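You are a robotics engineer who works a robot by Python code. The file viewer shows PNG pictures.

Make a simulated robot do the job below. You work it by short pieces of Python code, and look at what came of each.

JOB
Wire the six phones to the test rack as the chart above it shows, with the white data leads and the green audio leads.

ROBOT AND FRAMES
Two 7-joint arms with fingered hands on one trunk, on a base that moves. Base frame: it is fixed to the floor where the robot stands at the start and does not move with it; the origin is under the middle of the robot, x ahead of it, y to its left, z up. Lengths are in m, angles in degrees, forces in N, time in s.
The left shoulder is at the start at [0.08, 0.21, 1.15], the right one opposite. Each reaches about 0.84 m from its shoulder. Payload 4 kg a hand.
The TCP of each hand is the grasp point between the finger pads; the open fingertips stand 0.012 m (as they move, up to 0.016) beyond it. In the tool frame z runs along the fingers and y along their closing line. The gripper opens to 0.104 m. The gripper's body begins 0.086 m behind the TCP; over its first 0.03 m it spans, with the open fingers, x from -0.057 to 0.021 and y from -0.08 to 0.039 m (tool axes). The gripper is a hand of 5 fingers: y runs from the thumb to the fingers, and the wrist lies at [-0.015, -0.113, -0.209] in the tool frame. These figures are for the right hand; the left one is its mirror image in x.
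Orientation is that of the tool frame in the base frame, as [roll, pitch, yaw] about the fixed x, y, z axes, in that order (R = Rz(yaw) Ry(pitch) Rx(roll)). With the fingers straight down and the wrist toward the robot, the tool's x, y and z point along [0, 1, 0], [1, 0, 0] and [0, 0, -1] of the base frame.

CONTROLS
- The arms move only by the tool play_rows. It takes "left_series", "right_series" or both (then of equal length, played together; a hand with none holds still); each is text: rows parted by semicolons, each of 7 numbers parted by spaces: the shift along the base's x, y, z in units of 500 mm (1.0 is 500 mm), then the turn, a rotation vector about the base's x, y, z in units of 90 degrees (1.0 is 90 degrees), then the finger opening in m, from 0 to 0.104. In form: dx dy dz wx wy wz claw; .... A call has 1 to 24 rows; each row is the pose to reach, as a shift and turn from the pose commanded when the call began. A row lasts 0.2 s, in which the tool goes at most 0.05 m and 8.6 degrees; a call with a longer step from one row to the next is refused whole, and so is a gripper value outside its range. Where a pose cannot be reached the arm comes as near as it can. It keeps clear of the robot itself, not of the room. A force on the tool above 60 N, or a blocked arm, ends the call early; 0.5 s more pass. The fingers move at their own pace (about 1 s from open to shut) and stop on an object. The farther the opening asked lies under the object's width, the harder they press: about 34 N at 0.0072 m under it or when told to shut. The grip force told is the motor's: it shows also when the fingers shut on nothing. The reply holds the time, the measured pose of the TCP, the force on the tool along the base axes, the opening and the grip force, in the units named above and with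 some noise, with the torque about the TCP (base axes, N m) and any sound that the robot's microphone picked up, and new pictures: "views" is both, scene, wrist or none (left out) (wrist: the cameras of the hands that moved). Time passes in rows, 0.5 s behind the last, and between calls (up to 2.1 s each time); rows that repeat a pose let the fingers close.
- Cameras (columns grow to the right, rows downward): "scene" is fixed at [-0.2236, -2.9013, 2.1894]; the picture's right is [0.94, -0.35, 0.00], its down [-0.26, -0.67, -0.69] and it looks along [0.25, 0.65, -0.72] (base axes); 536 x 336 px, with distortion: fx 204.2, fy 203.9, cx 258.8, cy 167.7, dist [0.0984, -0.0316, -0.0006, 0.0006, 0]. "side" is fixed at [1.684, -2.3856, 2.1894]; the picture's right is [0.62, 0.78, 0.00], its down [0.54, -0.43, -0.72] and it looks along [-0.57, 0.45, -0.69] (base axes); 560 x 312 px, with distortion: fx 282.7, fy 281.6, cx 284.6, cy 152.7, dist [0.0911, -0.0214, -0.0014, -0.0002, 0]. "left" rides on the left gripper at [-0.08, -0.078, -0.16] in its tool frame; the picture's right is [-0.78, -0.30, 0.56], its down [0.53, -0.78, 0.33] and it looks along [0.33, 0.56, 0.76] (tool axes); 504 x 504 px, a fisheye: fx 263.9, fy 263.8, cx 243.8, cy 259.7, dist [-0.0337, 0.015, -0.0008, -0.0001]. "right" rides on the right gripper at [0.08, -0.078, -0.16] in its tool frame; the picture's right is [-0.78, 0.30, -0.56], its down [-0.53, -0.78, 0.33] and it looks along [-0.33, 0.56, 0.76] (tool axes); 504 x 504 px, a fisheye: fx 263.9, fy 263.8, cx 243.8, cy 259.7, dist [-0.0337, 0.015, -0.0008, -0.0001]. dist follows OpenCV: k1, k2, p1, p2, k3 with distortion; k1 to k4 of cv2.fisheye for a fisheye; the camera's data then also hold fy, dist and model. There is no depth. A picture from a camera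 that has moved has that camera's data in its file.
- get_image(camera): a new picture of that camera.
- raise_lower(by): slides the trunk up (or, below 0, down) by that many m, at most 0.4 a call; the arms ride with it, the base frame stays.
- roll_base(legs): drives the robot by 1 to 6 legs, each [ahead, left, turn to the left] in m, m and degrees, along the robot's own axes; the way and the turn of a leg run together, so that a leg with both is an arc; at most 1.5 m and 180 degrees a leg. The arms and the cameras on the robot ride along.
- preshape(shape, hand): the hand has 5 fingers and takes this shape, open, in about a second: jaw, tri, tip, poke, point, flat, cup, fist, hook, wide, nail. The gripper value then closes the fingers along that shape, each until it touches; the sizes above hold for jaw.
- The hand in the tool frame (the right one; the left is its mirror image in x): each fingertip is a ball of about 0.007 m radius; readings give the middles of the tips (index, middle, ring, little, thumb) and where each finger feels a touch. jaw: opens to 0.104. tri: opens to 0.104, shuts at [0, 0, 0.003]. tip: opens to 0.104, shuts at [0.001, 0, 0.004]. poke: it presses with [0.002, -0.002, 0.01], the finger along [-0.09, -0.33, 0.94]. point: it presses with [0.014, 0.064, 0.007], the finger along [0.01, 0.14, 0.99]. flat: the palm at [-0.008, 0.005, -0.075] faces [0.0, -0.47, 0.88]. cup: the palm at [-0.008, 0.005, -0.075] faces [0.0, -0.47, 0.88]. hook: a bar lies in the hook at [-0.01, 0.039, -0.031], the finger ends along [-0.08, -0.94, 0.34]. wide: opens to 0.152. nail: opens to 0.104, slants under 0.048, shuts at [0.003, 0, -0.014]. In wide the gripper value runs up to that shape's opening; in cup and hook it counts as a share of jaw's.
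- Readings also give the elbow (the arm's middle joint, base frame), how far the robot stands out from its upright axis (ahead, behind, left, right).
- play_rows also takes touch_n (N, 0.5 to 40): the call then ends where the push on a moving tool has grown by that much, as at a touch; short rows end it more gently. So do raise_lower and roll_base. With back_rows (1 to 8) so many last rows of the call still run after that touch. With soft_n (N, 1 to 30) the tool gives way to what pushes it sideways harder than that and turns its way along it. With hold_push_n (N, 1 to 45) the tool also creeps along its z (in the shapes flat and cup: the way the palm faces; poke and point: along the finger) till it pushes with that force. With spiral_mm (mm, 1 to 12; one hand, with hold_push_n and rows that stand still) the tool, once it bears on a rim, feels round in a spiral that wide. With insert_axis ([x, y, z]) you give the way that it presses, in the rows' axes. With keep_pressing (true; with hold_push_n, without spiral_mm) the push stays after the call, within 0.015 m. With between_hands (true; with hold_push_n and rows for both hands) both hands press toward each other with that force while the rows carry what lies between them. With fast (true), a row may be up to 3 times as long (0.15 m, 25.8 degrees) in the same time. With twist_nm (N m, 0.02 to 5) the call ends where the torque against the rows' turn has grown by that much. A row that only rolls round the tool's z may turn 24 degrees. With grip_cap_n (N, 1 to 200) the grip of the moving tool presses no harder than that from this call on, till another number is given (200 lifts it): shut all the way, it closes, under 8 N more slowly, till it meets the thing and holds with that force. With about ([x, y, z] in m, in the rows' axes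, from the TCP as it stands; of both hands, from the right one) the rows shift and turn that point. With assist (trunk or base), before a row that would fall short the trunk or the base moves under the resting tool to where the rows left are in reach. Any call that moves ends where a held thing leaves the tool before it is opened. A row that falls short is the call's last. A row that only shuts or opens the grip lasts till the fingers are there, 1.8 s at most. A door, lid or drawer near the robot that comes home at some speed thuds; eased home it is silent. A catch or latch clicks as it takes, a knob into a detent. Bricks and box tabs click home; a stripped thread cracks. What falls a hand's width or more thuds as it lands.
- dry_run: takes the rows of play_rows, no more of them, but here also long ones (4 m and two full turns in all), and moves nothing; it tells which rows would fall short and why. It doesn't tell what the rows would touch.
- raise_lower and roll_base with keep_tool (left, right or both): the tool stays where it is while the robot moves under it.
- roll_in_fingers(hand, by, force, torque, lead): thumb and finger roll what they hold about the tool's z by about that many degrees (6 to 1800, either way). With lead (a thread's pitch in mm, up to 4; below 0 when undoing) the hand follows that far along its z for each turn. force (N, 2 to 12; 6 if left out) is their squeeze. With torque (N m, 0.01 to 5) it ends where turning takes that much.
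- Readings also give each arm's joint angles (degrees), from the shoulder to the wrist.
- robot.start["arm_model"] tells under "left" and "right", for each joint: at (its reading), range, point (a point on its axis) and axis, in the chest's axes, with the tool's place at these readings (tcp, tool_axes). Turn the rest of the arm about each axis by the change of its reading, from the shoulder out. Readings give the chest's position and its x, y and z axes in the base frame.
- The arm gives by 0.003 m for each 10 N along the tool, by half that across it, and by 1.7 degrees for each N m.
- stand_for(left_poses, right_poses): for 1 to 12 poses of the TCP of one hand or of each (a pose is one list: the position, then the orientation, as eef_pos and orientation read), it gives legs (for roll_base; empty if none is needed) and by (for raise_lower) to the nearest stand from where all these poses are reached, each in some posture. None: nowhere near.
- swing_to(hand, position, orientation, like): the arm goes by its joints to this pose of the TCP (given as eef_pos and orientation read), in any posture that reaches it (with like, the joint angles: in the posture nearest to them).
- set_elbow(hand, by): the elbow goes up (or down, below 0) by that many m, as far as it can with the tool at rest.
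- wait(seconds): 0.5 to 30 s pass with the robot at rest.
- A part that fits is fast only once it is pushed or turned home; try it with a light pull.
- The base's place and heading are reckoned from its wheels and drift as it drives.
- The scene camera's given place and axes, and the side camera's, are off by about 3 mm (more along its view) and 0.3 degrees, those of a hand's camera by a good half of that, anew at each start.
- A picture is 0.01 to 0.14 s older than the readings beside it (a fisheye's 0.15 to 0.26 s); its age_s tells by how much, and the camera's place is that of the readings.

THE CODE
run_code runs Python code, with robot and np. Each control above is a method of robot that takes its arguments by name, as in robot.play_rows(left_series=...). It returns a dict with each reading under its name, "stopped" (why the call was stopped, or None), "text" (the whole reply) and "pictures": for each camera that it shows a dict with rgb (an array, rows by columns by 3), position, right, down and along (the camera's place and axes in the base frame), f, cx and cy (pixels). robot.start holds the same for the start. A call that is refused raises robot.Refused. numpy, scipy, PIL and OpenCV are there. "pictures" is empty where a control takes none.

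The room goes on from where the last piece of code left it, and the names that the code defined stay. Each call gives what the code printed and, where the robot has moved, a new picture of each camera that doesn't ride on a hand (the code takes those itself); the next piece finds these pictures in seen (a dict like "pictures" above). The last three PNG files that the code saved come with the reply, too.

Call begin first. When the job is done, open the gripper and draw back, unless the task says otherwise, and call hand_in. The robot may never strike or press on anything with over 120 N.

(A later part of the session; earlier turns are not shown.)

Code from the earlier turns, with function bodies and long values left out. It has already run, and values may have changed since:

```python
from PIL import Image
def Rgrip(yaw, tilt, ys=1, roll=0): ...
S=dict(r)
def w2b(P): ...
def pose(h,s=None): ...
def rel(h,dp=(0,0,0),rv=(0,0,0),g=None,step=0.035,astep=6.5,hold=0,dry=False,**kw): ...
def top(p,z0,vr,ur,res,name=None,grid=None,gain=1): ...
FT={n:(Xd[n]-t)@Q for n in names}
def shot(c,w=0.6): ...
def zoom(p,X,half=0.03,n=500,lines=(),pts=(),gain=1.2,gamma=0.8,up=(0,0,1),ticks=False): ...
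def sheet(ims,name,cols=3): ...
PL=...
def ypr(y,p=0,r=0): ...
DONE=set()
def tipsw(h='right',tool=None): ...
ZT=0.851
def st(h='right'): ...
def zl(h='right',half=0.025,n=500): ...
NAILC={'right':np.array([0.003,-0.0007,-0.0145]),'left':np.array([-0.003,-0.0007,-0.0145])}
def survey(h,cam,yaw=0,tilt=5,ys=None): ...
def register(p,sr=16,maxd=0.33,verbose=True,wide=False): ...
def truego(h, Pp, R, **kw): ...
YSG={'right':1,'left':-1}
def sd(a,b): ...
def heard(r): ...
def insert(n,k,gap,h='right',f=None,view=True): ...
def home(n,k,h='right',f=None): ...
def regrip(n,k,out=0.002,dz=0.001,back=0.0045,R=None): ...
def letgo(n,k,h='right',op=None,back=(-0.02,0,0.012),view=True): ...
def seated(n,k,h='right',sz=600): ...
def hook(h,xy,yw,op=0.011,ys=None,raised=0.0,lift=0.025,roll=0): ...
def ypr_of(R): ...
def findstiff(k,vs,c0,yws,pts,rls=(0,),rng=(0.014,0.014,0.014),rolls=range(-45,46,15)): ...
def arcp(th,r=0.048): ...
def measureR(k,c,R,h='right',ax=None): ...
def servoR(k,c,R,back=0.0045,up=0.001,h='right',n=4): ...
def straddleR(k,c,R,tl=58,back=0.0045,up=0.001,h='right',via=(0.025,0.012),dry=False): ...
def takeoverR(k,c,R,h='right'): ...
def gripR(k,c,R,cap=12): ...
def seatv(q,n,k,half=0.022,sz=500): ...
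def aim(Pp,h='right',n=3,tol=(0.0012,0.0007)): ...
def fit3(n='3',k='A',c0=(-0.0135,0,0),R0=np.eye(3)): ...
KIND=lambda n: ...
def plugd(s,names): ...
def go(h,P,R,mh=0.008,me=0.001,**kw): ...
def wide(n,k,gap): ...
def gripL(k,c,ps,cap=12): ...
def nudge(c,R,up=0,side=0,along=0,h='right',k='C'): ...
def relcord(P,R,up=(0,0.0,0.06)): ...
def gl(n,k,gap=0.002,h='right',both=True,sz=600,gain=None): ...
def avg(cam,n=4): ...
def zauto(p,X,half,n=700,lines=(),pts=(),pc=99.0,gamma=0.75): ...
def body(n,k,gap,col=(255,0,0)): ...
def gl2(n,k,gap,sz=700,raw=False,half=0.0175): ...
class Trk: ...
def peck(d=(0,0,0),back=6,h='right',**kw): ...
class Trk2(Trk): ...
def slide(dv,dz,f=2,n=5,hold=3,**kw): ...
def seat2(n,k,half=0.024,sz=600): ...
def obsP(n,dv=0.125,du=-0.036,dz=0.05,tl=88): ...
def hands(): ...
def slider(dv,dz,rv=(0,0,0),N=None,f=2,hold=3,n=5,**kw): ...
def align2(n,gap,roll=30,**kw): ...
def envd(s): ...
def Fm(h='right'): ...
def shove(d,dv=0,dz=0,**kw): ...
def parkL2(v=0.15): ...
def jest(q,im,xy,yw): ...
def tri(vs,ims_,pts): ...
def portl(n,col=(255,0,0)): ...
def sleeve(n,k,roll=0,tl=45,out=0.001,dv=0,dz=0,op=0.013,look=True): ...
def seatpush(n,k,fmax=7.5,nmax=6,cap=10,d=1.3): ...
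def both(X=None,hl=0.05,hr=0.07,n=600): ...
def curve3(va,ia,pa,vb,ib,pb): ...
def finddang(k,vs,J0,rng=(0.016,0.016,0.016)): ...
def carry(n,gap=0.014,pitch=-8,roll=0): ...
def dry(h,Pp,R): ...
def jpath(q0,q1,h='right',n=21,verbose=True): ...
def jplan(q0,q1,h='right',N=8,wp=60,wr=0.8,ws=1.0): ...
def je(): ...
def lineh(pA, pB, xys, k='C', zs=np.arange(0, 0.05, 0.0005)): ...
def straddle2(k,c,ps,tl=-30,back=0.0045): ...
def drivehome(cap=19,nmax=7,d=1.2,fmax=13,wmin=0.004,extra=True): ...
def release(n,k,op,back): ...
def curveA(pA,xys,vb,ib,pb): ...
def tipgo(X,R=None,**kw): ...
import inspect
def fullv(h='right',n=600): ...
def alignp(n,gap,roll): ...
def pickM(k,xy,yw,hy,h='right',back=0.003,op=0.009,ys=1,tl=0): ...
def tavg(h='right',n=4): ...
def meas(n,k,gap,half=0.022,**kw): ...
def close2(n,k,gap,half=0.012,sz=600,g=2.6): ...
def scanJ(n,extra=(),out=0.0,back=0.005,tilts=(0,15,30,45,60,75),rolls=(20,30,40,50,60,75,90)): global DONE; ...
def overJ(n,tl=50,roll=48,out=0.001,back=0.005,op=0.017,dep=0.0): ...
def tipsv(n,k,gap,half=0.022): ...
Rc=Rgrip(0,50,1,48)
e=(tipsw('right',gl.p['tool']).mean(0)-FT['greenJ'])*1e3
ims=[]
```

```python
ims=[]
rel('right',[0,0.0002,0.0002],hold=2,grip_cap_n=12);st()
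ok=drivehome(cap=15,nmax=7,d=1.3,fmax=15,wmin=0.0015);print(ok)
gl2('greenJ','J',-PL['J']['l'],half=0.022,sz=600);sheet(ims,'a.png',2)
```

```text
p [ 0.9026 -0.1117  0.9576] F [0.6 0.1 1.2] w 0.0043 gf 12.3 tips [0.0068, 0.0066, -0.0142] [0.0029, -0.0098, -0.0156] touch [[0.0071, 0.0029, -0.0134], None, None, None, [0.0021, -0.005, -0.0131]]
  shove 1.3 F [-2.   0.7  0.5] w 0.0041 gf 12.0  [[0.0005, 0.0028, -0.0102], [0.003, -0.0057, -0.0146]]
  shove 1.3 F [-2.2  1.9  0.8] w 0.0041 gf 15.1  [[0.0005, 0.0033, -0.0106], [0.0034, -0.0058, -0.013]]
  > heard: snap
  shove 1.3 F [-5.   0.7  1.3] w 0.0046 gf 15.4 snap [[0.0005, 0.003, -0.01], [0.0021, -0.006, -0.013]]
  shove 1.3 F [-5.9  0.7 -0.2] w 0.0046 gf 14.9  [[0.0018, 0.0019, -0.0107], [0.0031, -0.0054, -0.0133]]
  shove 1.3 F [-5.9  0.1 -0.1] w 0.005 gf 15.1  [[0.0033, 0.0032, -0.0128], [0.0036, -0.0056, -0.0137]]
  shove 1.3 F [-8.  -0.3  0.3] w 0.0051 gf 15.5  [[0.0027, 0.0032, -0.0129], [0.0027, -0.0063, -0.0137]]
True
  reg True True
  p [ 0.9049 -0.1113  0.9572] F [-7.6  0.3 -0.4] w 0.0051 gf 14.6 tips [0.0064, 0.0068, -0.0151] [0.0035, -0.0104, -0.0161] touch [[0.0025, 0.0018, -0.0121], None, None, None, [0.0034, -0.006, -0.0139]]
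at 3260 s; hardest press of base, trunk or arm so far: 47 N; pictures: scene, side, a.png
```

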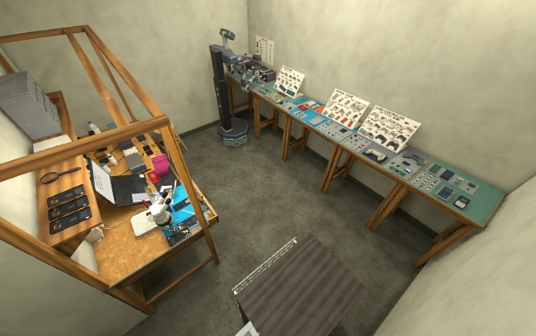

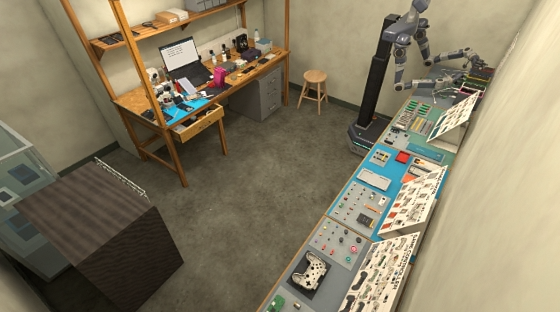

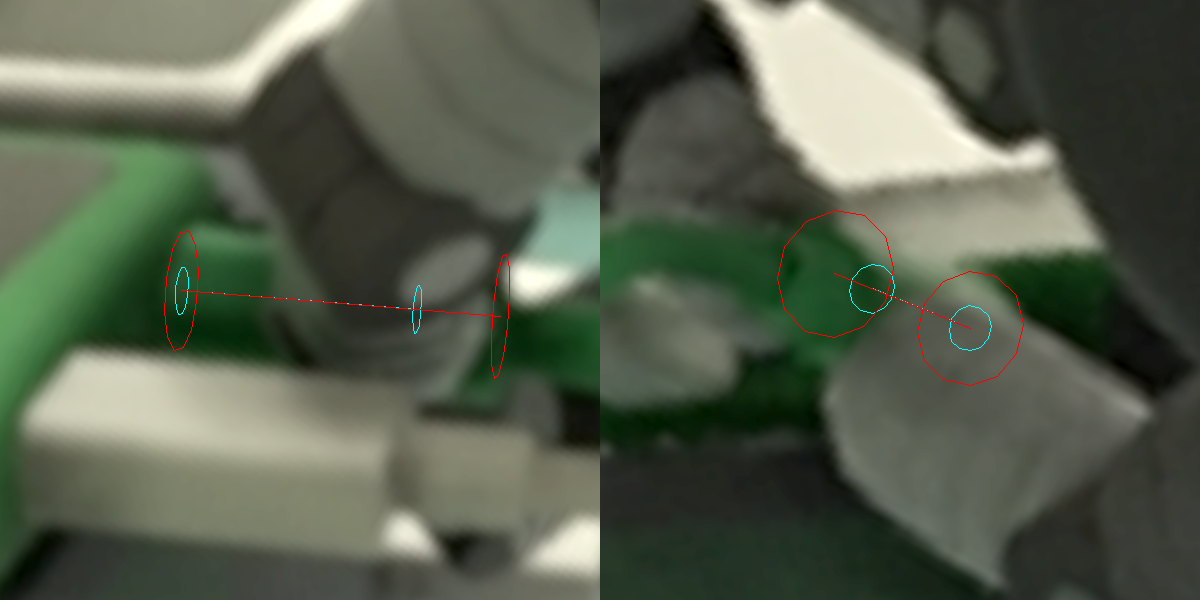

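```python
ims=[]
upc=ypr(0,0,48)[:,2]
release('greenJ','J',0.017,tuple(upc*0.012+[-0.003,0,0.001]))
rel('right',upc*0.014+[-0.01,0,0.008],step=0.005,hold=1);st()
for cam in ('left','right'):
    x=avg(cam,4);print(x['ok'])
    ims.append(zauto(x,FT['greenJ']+[-0.012,0.008,0],0.028,600,lines=body('greenJ','J',-PL['J']['l'],(0,255,255))+body('greenC','C',-PL['C']['l'],(255,0,0))+portl('whiteC'),pc=97))
ims.append(Image.fromarray(x['rgb']).resize((600,600)))
sheet(ims,'a.png',3)
```

```text
p [ 0.9096 -0.1109  0.9585] F [ 0.  -0.1  0.1] w 0.0176 gf 0.1 tips [0.0032, 0.0162, -0.0135] [0.0029, -0.0172, -0.0155] touch None
  hands 0.058
  p [ 0.9053 -0.1203  0.9681] F [ 0.3 -0.1 -0.2] w 0.0176 gf 0.0 tips [0.0032, 0.0162, -0.0135] [0.0029, -0.0172, -0.0155] touch None
  p [ 0.8939 -0.1309  0.985 ] F [-0.5  0.2  0.5] w 0.0176 gf 0.1 tips [0.0032, 0.0162, -0.0135] [0.0029, -0.0172, -0.0155] touch None
True
True
at 3266 s; hardest press of base, trunk or arm so far: 47 N; pictures: scene, side, a.png
```

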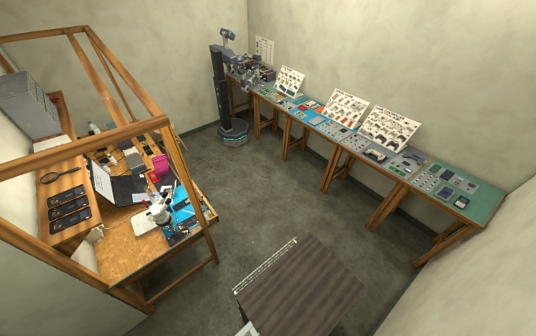

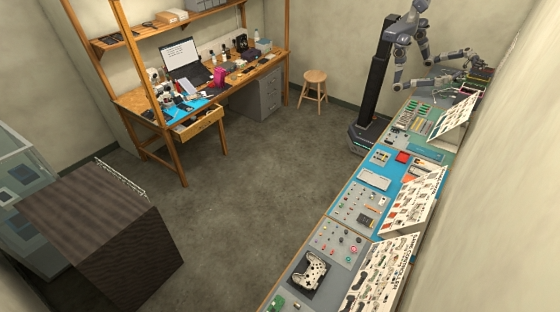

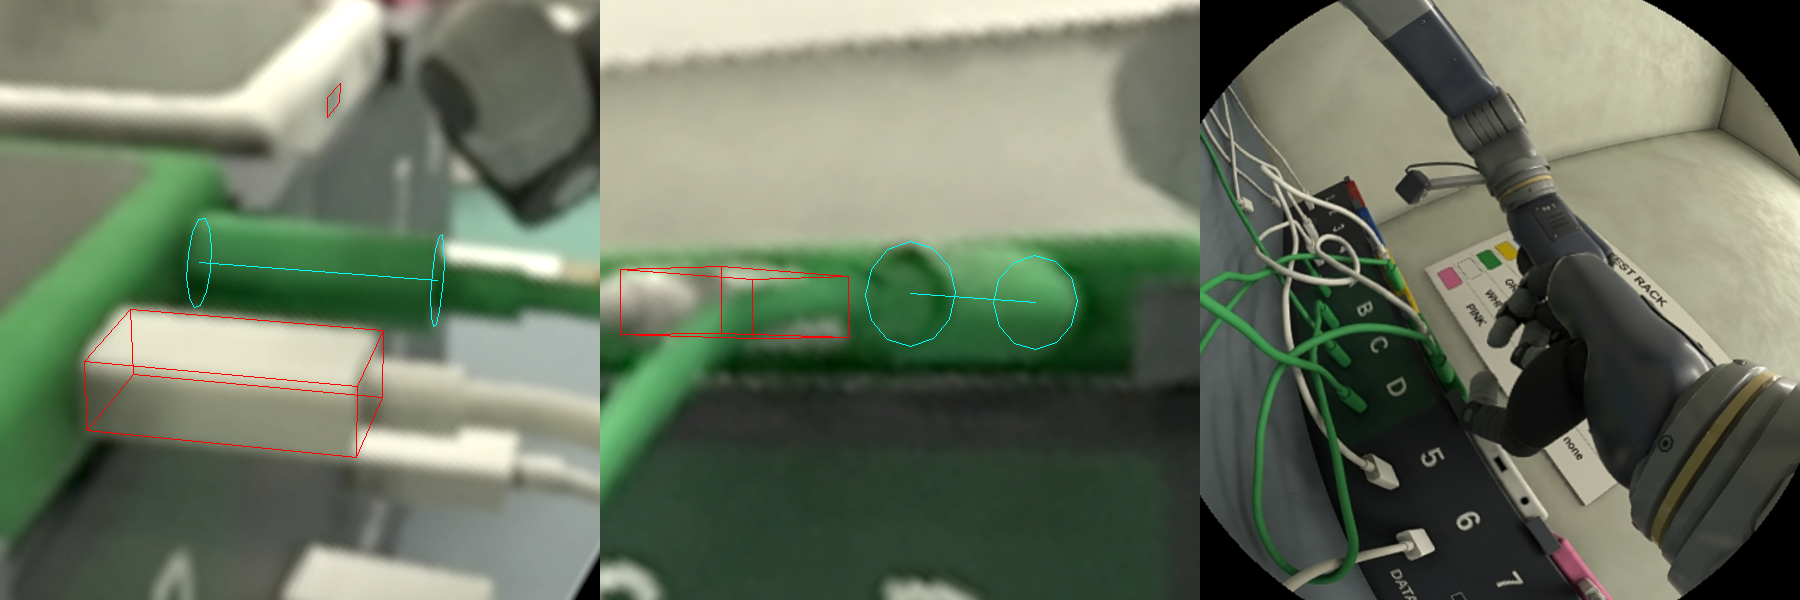

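```python
ims=[]
parkL2(0.10)
P,R=pose('right');go('right',P+[-0.03,-0.01,0.04],Rgrip(0,45,1,25),step=0.02)
truego('right',[0.80,-0.2,1.02],Rgrip(0,20,1),g=0.03)
pA=register(survey('right',(0.70,-0.24,1.13),yaw=-15,tilt=10));top(pA,ZT+0.003,(-0.46,-0.04),(0.60,0.92),0.0004,'a.png',0.02,gain=1.2)
pB=register(survey('right',(0.72,-0.38,1.10),yaw=-15,tilt=15));top(pB,ZT+0.003,(-0.46,-0.04),(0.60,0.92),0.0004,'b.png',0.02,gain=1.2)
```

```text
goto err [ 0.004   0.0014 -0.0001]
  clear right {'rack': 0.02}
register: too few 1 0
register: too few 1 0
at 3276 s; hardest press of base, trunk or arm so far: 47 N; pictures: scene, side, a.png, b.png
```

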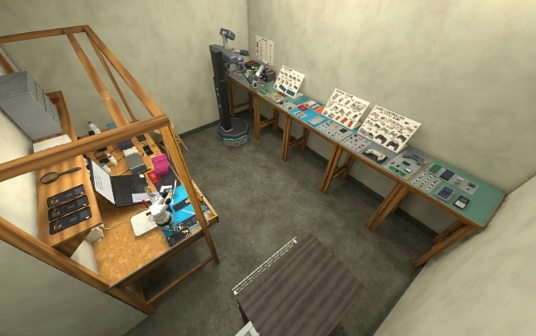

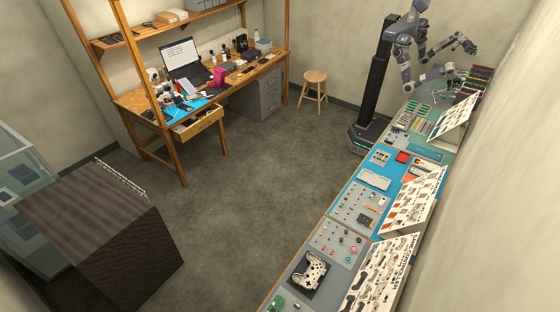

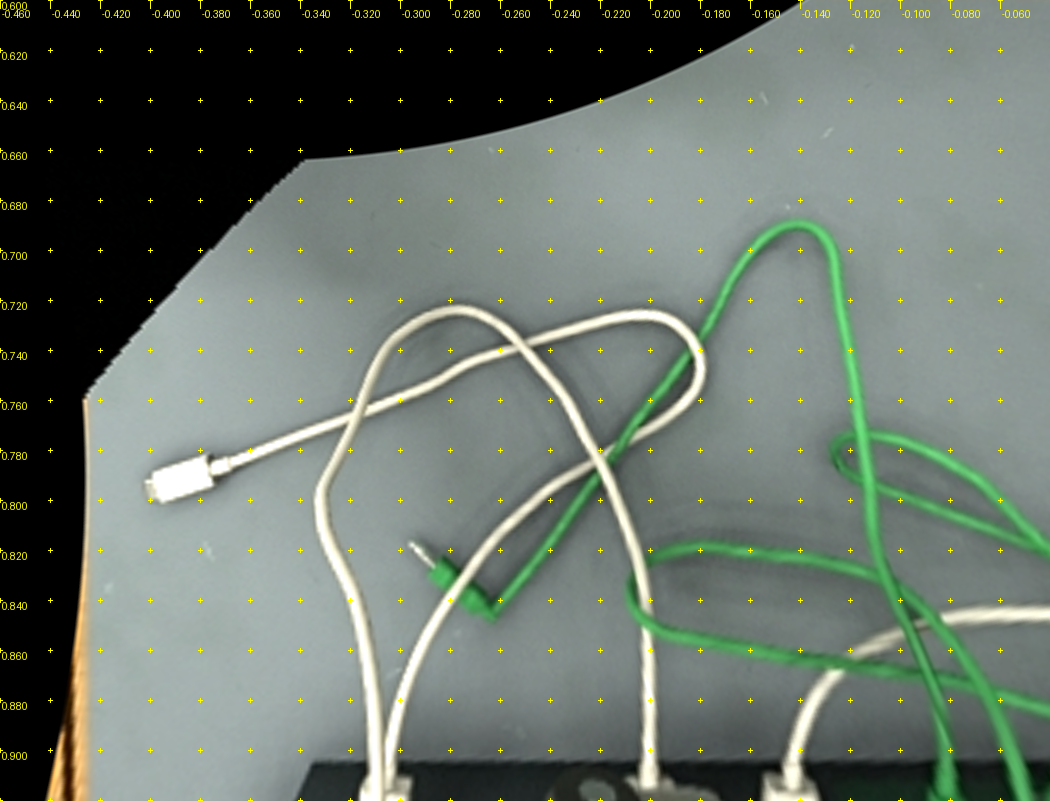

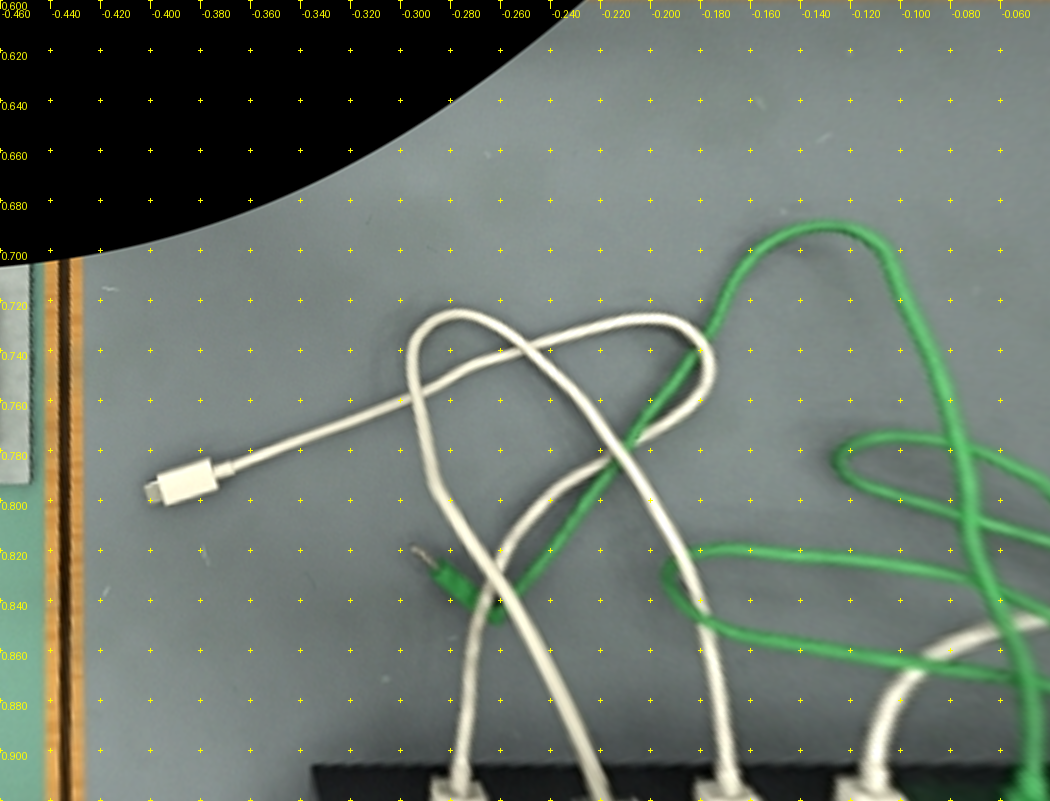

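```python
ims=[]
hook('right',(0.7785,-0.345),-72,op=0.011,lift=0.004);st()
sheet(ims,'a.png')
```

```text
clear right {'table': 0.011}
  hook err mm [-0.4 -0.7  0. ] True
  p [ 0.7808 -0.3462  0.8432] F [-0.2 -0.4  2.1] w 0.0117 gf 0.0 tips [0.0024, 0.0131, -0.0139] [0.0031, -0.0127, -0.0146] touch [[0.0062, 0.0135, -0.0064], None, None, None, None]
  p [ 0.7805 -0.346   0.8435] F [-0.1  0.   3.3] w 0.0 gf 6.2 tips [0.0055, 0.0027, -0.014] [0.003, -0.011, -0.0139] touch [[0.008, 0.0063, -0.0074], None, None, None, [-0.0014, -0.007, -0.0064]]
  p [ 0.7807 -0.3475  0.8479] F [ 0.1 -0.1 -0.3] w 0.0 gf 6.2 tips [0.0055, 0.0027, -0.014] [0.003, -0.011, -0.0139] touch None
at 3287 s; hardest press of base, trunk or arm so far: 47 N; pictures: scene, side, a.png
```

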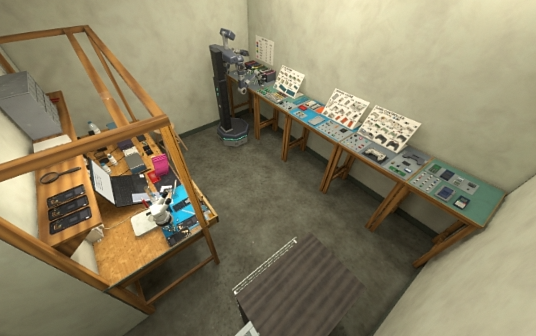

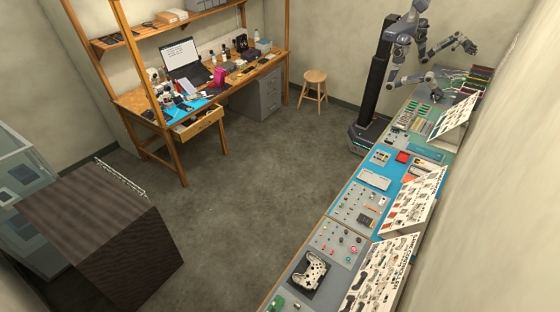

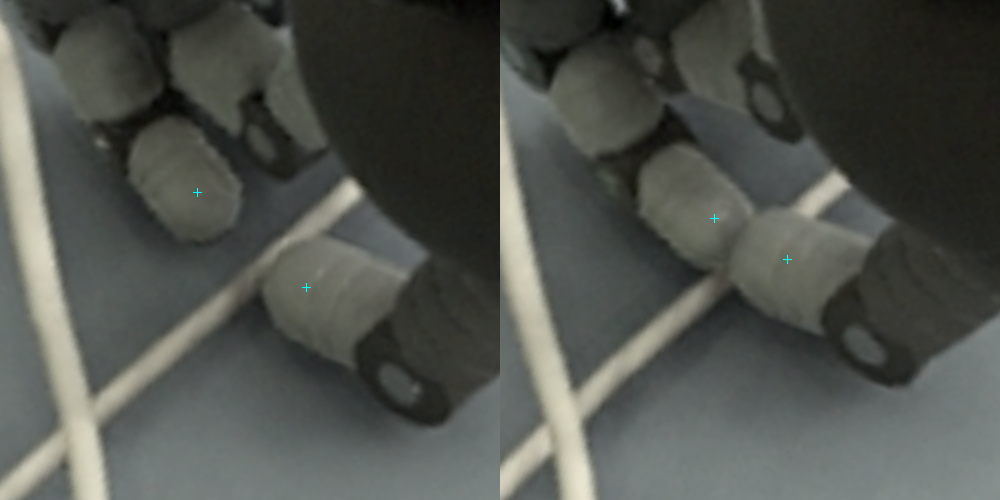

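```python
ims=[]
rel('right',[0,0,0.014],step=0.005,hold=1);st();zl('right',0.05);fullv(n=500)
sheet(ims,'a.png')
```

```text
p [ 0.7803 -0.3474  0.8612] F [ 0.9 -0.7 -0.3] w 0.0 gf 5.7 tips [0.0055, 0.0027, -0.014] [0.003, -0.011, -0.0139] touch None
at 3289 s; hardest press of base, trunk or arm so far: 47 N; pictures: scene, side, a.png
```

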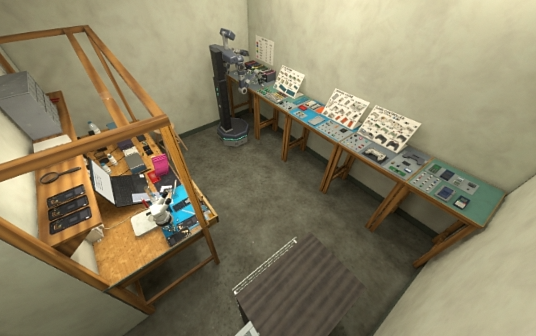

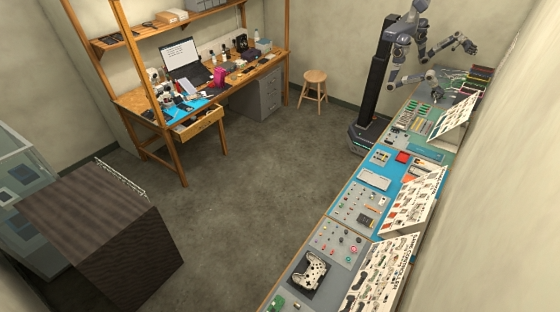

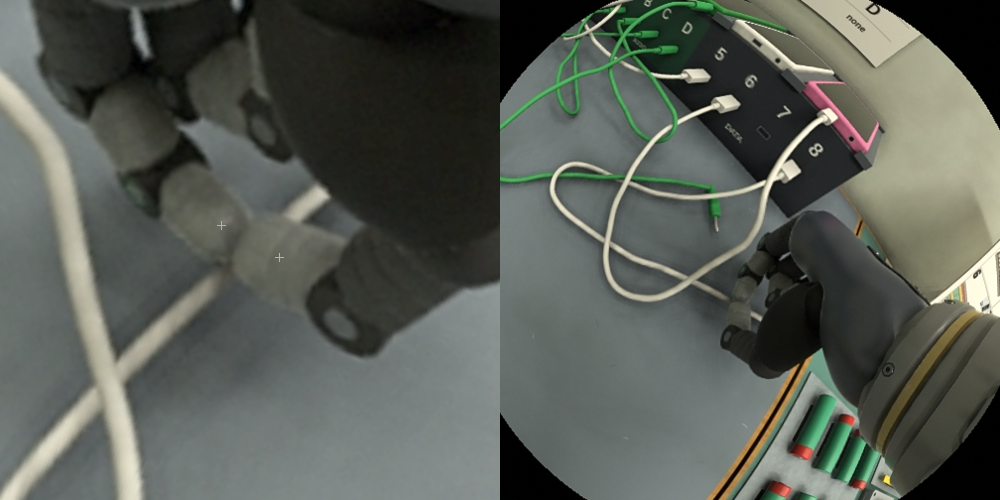

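```python
ims=[]
truego('right',[0.73,-0.335,ZT+0.016],Rgrip(-70,0,1),step=0.01);st();fullv(n=600)
truego('right',[0.675,-0.30,ZT+0.016],Rgrip(-55,0,1),step=0.01,hold=1);st();fullv(n=600)
sheet(ims,'a.png')
```

```text
clear right {'table': 0.006}
  p [ 0.7321 -0.3371  0.8516] F [-0.   0.2 -0.3] w 0.0 gf 5.7 tips [0.0055, 0.0027, -0.014] [0.003, -0.011, -0.0139] touch None
  clear right {'table': 0.006}
  p [ 0.6764 -0.3035  0.8498] F [-0.3  0.1 -0.5] w 0.0 gf 6.4 tips [0.0055, 0.0027, -0.014] [0.003, -0.011, -0.0139] touch None
at 3294 s; hardest press of base, trunk or arm so far: 47 N; pictures: scene, side, a.png
```

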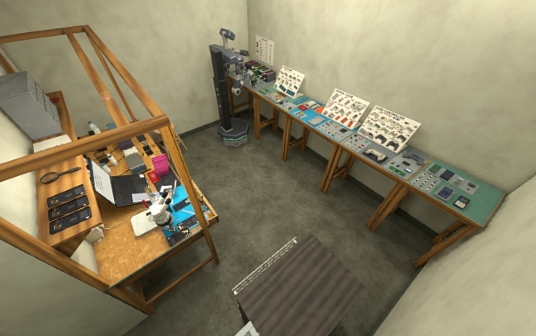

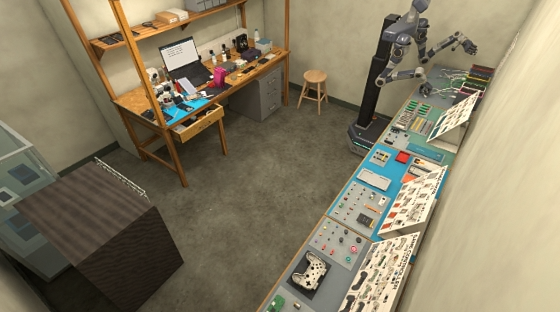

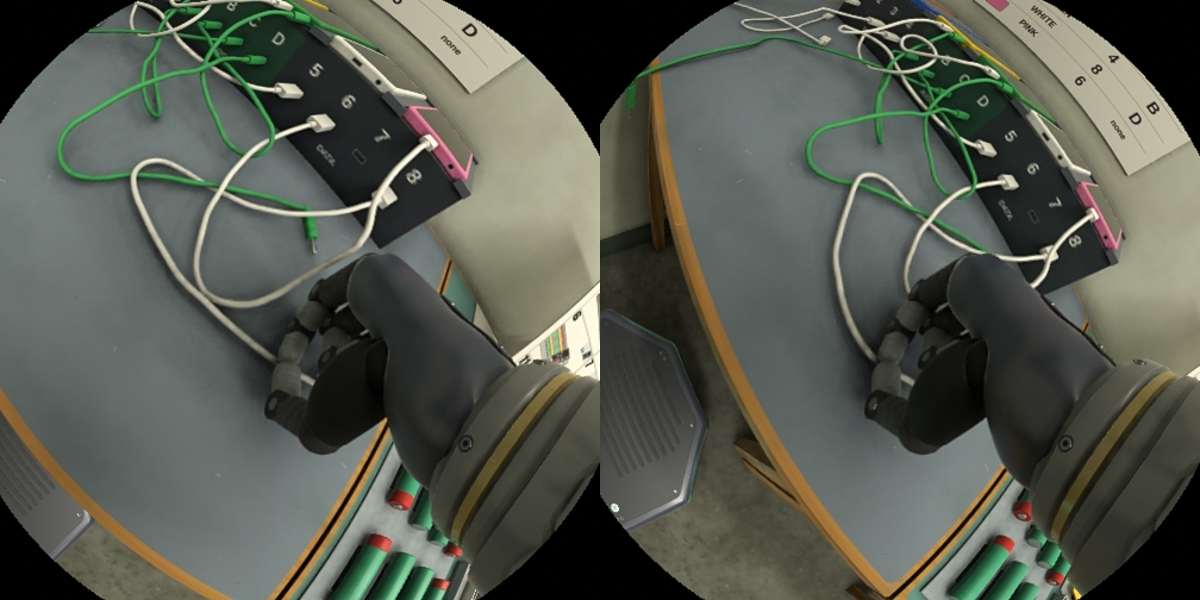

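```python
ims=[]
truego('right',[0.655,-0.27,ZT+0.013],Rgrip(-48,0,1),step=0.01,hold=1)
rel('right',[0,0,-0.004],g=0.014,hold=3);rel('right',[0,0,0.05],step=0.012)
pA=register(survey('right',(0.62,-0.30,1.10),yaw=-15,tilt=15));top(pA,ZT+0.003,(-0.42,-0.06),(0.58,0.88),0.00033,'a.png',0.02,gain=1.1)
```

```text
clear right {'table': 0.003}
register: too few 0 0
at 3300 s; hardest press of base, trunk or arm so far: 47 N; pictures: scene, side, a.png
```

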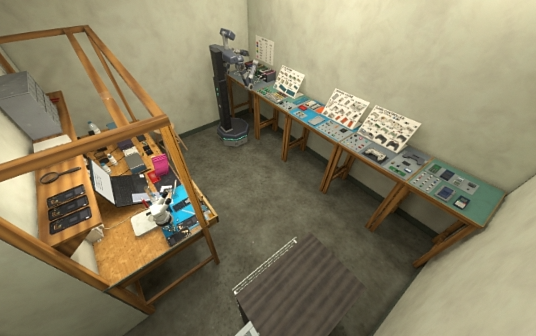

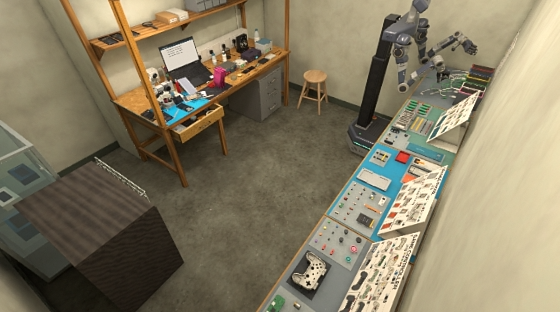

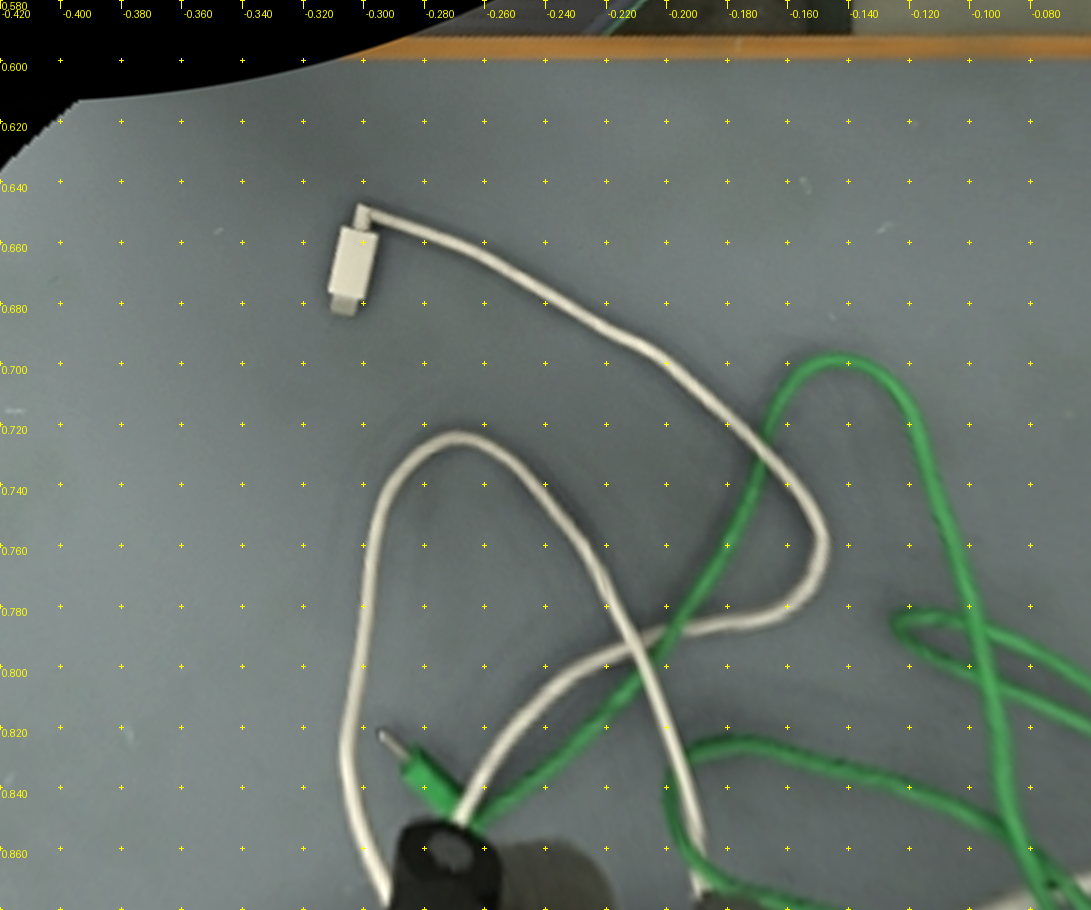

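```python
ims=[]
pB=register(survey('right',(0.66,-0.42,1.06),yaw=-5,tilt=25),verbose=False)
Y=lineh(pA,pB,[(0.672,-0.250),(0.682,-0.231),(0.688,-0.221),(0.70,-0.20)])
truego('right',[0.76,-0.42,1.03],Rgrip(0,25,1),g=0.03)
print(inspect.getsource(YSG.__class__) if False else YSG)
go('left',np.array([0.80,0.02,1.06]),Rgrip(25,35,-1));truego('left',[0.70,-0.17,0.97],Rgrip(63,0,-1),g=0.011)
print(S['left_joint angles'],w2b(S['left_elbow']),hands())
dry('left',[0.683,-0.229,ZT+0.008],Rgrip(63,0,-1));dry('left',[0.665,-0.14,ZT+0.014],Rgrip(120,0,-1));dry('left',[0.72,-0.12,1.0],Rgrip(130,0,-1))
```

```text
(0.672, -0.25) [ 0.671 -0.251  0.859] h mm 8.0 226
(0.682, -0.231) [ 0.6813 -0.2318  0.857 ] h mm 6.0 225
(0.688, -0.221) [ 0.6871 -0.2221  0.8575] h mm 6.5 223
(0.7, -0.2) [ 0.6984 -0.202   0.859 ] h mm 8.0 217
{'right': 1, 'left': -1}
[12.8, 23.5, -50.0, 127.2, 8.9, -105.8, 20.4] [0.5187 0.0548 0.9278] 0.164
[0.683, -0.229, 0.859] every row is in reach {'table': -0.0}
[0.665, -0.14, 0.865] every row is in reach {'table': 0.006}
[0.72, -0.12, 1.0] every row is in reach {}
at 3311 s; hardest press of base, trunk or arm so far: 47 N; pictures: scene, side
```

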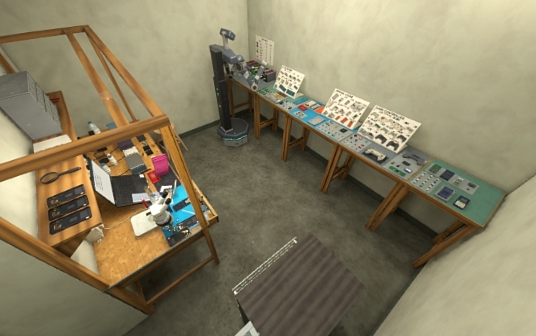

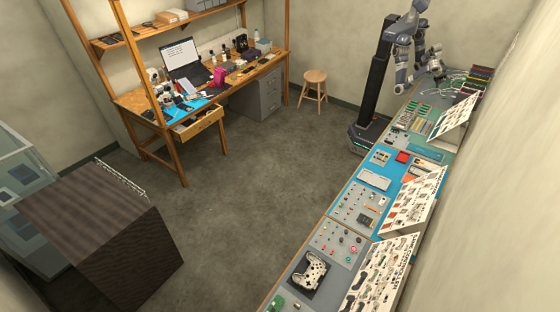

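```python
ims=[]
hook('left',(0.6835,-0.2285),61,op=0.012,ys=-1,lift=0.012);st('left');fullv('left',500)
sheet(ims,'a.png')
```

```text
hook err mm [-0.5  2.   0. ] False
  p [ 0.6886 -0.2282  0.8443] F [-0.   0.2  2.7] w 0.0124 gf 0.0 tips [-0.0033, 0.0131, -0.0143] [-0.0028, -0.0143, -0.0153] touch [[-0.0057, 0.0155, -0.0067], None, None, None, [-0.0008, -0.0109, -0.0069]]
  p [ 0.6885 -0.2284  0.845 ] F [ 1.  -0.4  3.8] w 0.0 gf 5.6 tips [-0.0039, 0.0047, -0.0135] [-0.0024, -0.0077, -0.0143] touch [[-0.0062, 0.0095, -0.0062], None, None, None, None]
  p [ 0.6894 -0.2271  0.8569] F [-0.1 -0.1 -0.1] w 0.0 gf 6.3 tips [-0.0039, 0.0047, -0.0135] [-0.0024, -0.0077, -0.0143] touch None
at 3321 s; hardest press of base, trunk or arm so far: 47 N; pictures: scene, side, a.png
```

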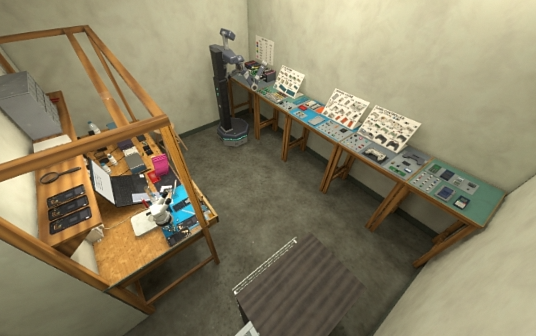

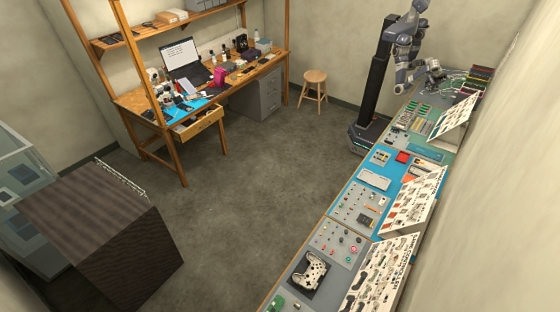

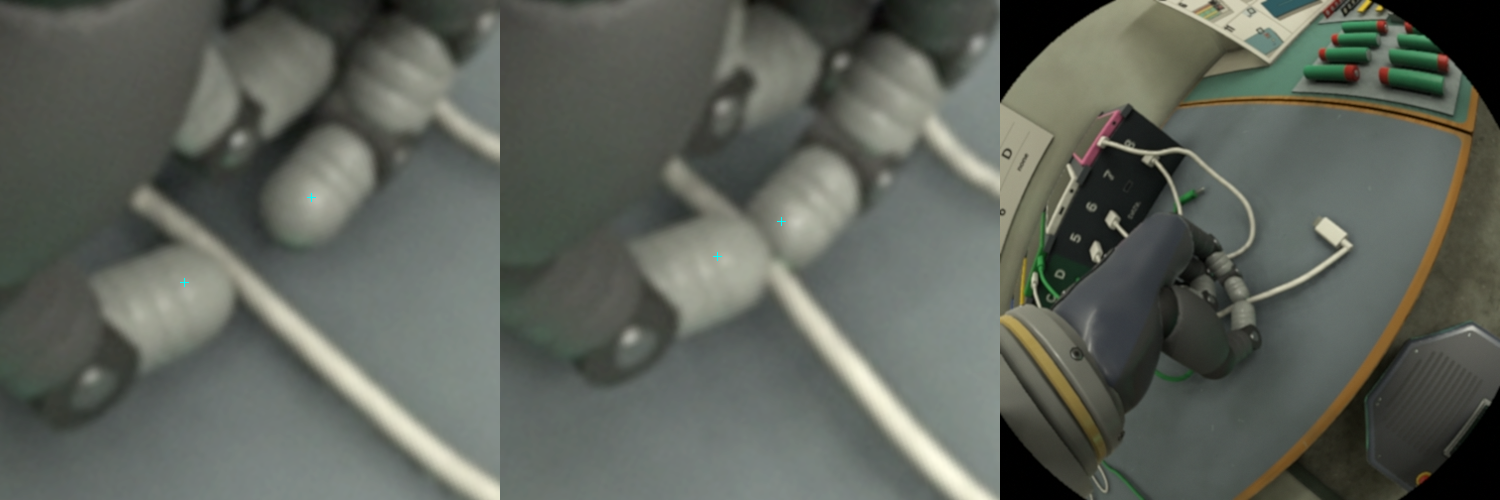

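```python
ims=[]
truego('left',[0.685,-0.185,ZT+0.02],Rgrip(90,0,-1),step=0.01);fullv('left',600)
truego('left',[0.645,-0.135,ZT+0.02],Rgrip(122,0,-1),step=0.01,hold=1);st('left');q=fullv('left',600)
print(S['left_joint angles'],w2b(S['left_elbow']))
ims.append(top(q,ZT+0.003,(-0.30,-0.06),(0.60,0.84),0.0004,None,0.02))
sheet(ims,'a.png')
```

```text
p [ 0.6437 -0.134   0.8584] F [ 1.4 -0.5 -0.3] w 0.0 gf 6.2 tips [-0.0039, 0.0047, -0.0135] [-0.0024, -0.0077, -0.0143] touch None
[4.5, -1.2, -61.0, 118.9, -41.2, -111.6, 71.7] [0.3988 0.0341 0.9077]
at 3325 s; hardest press of base, trunk or arm so far: 47 N; pictures: scene, side, a.png
```

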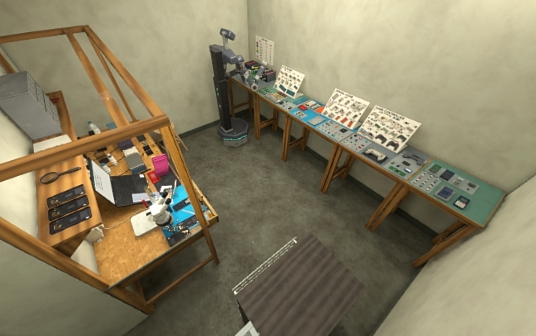

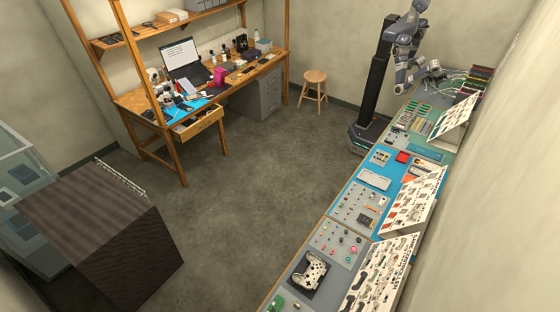

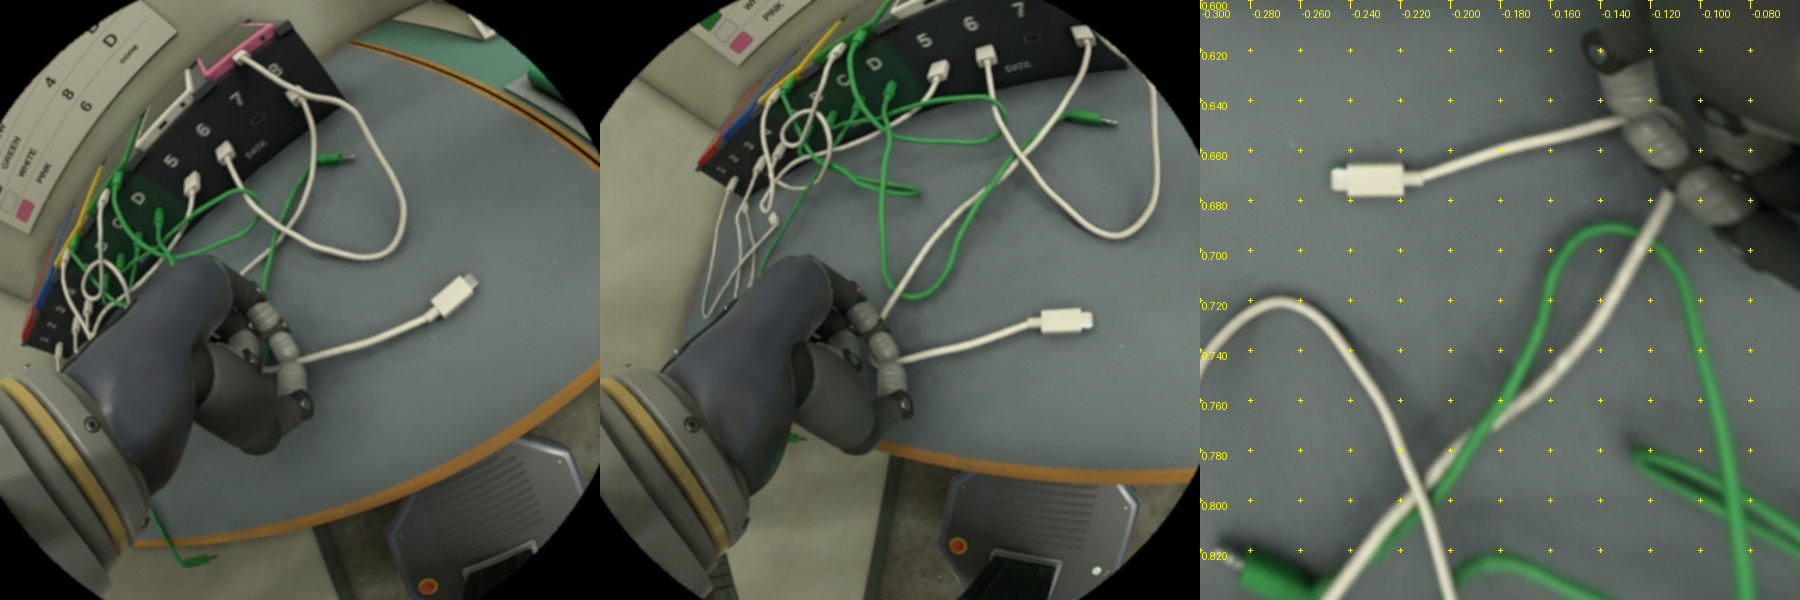

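```python
ims=[]
ims.append(zoom(q,[0.70,-0.135,0.87],0.05,600))
truego('left',[0.675,-0.15,0.91],Rgrip(125,0,-1),step=0.008);st('left');fullv('left',600)
dry('left',[0.72,-0.17,1.02],Rgrip(140,0,-1))
truego('left',[0.72,-0.17,1.02],Rgrip(138,0,-1),step=0.008,hold=2);st('left');q=fullv('left',600)
print(S['left_joint angles'],w2b(S['left_elbow']))
pr=shot('right');ims.append(zoom(pr,[0.75,-0.2,0.97],0.1,600))
sheet(ims,'a.png',2)
```

```text
p [ 0.6762 -0.1503  0.8971] F [ 0.3 -0.1 -0.1] w 0.0 gf 6.0 tips [-0.0039, 0.0047, -0.0135] [-0.0024, -0.0077, -0.0143] touch None
[0.72, -0.17, 1.02] every row is in reach {}
  p [ 0.7212 -0.1692  1.007 ] F [ 0.5  0.2 -1. ] w 0.0 gf 5.6 tips [-0.0039, 0.0047, -0.0135] [-0.002, -0.0083, -0.0152] touch None
[-83.6, 50.4, 46.0, 104.0, -82.9, -109.2, 43.7] [ 0.424  -0.2073  1.0074]
at 3333 s; hardest press of base, trunk or arm so far: 47 N; pictures: scene, side, a.png
```

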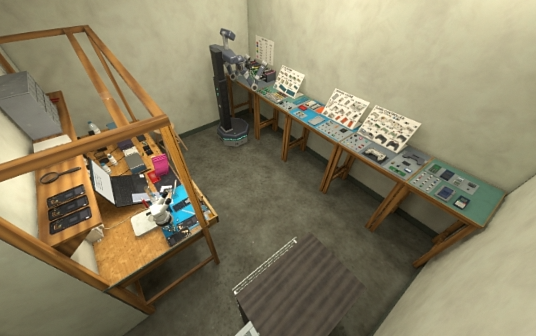

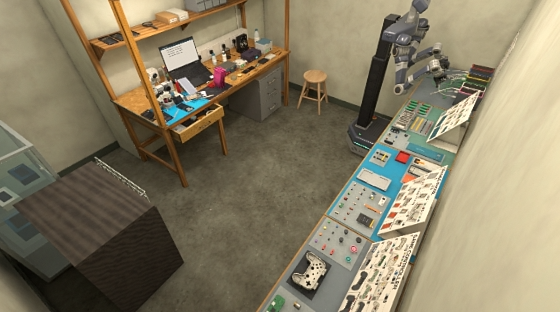

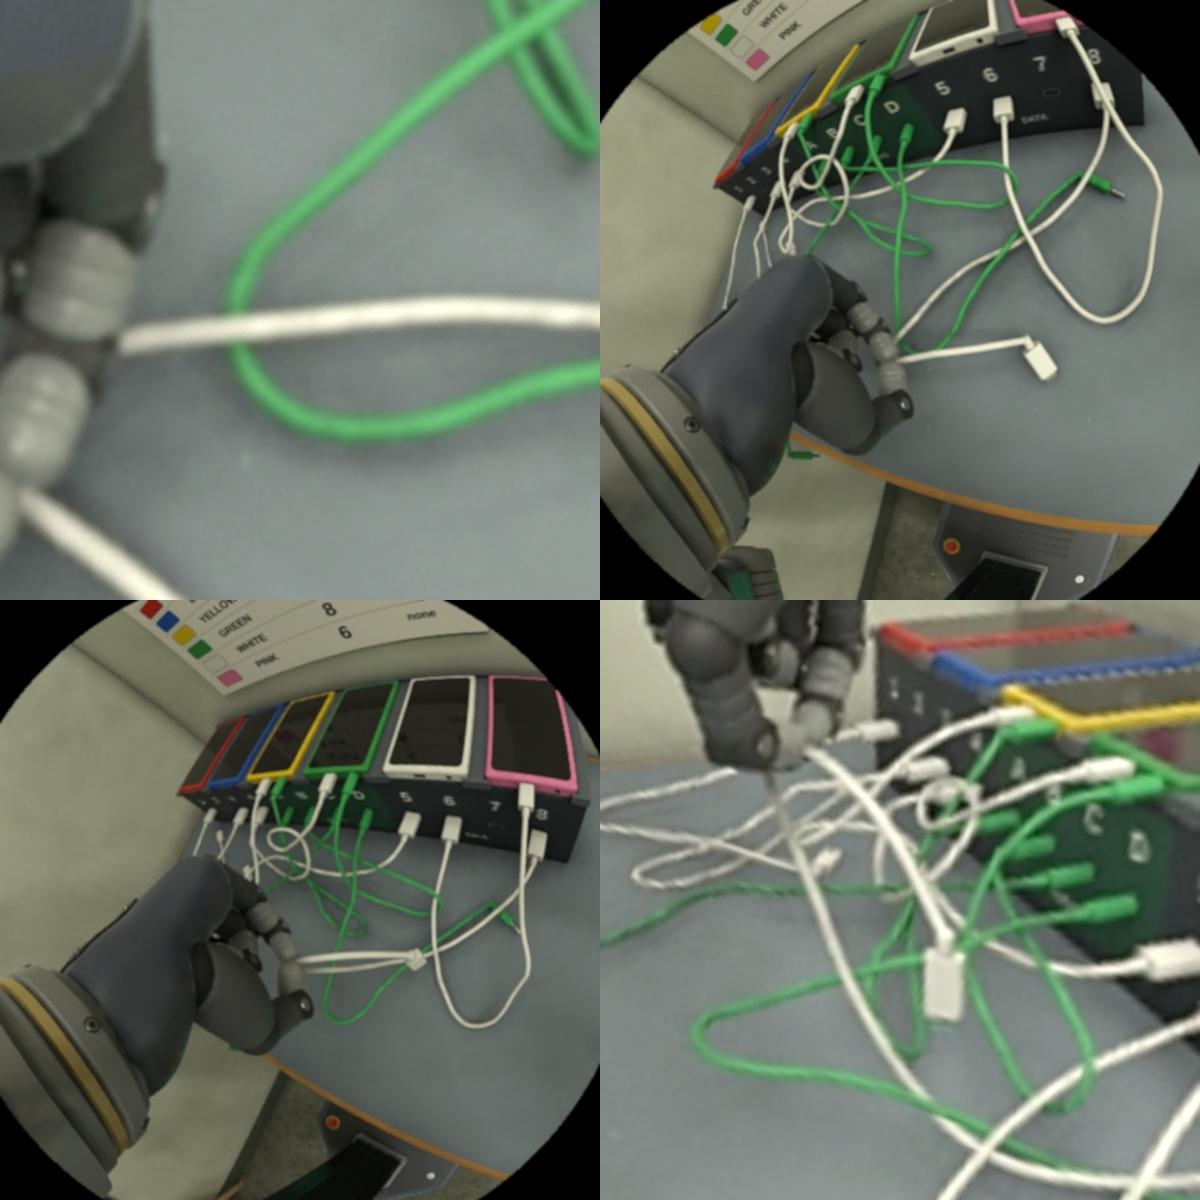

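```python
ims=[]
ql=register(shot('left'),verbose=False);qr=register(shot('right'),verbose=False);print(ql['ok'],qr['ok'])
ia=zoom(ql,[0.75,-0.22,0.97],0.05,600);ib=zoom(qr,[0.75,-0.22,0.97],0.05,600);ims+=[ia,ib];sheet(ims,'a.png')
print(ql['position'],qr['position'])
```

```text
False False
[ 0.7276 -0.2781  1.163 ] [ 0.6292 -0.5012  1.1287]
at 3334 s; hardest press of base, trunk or arm so far: 47 N; pictures: scene, side, a.png
```

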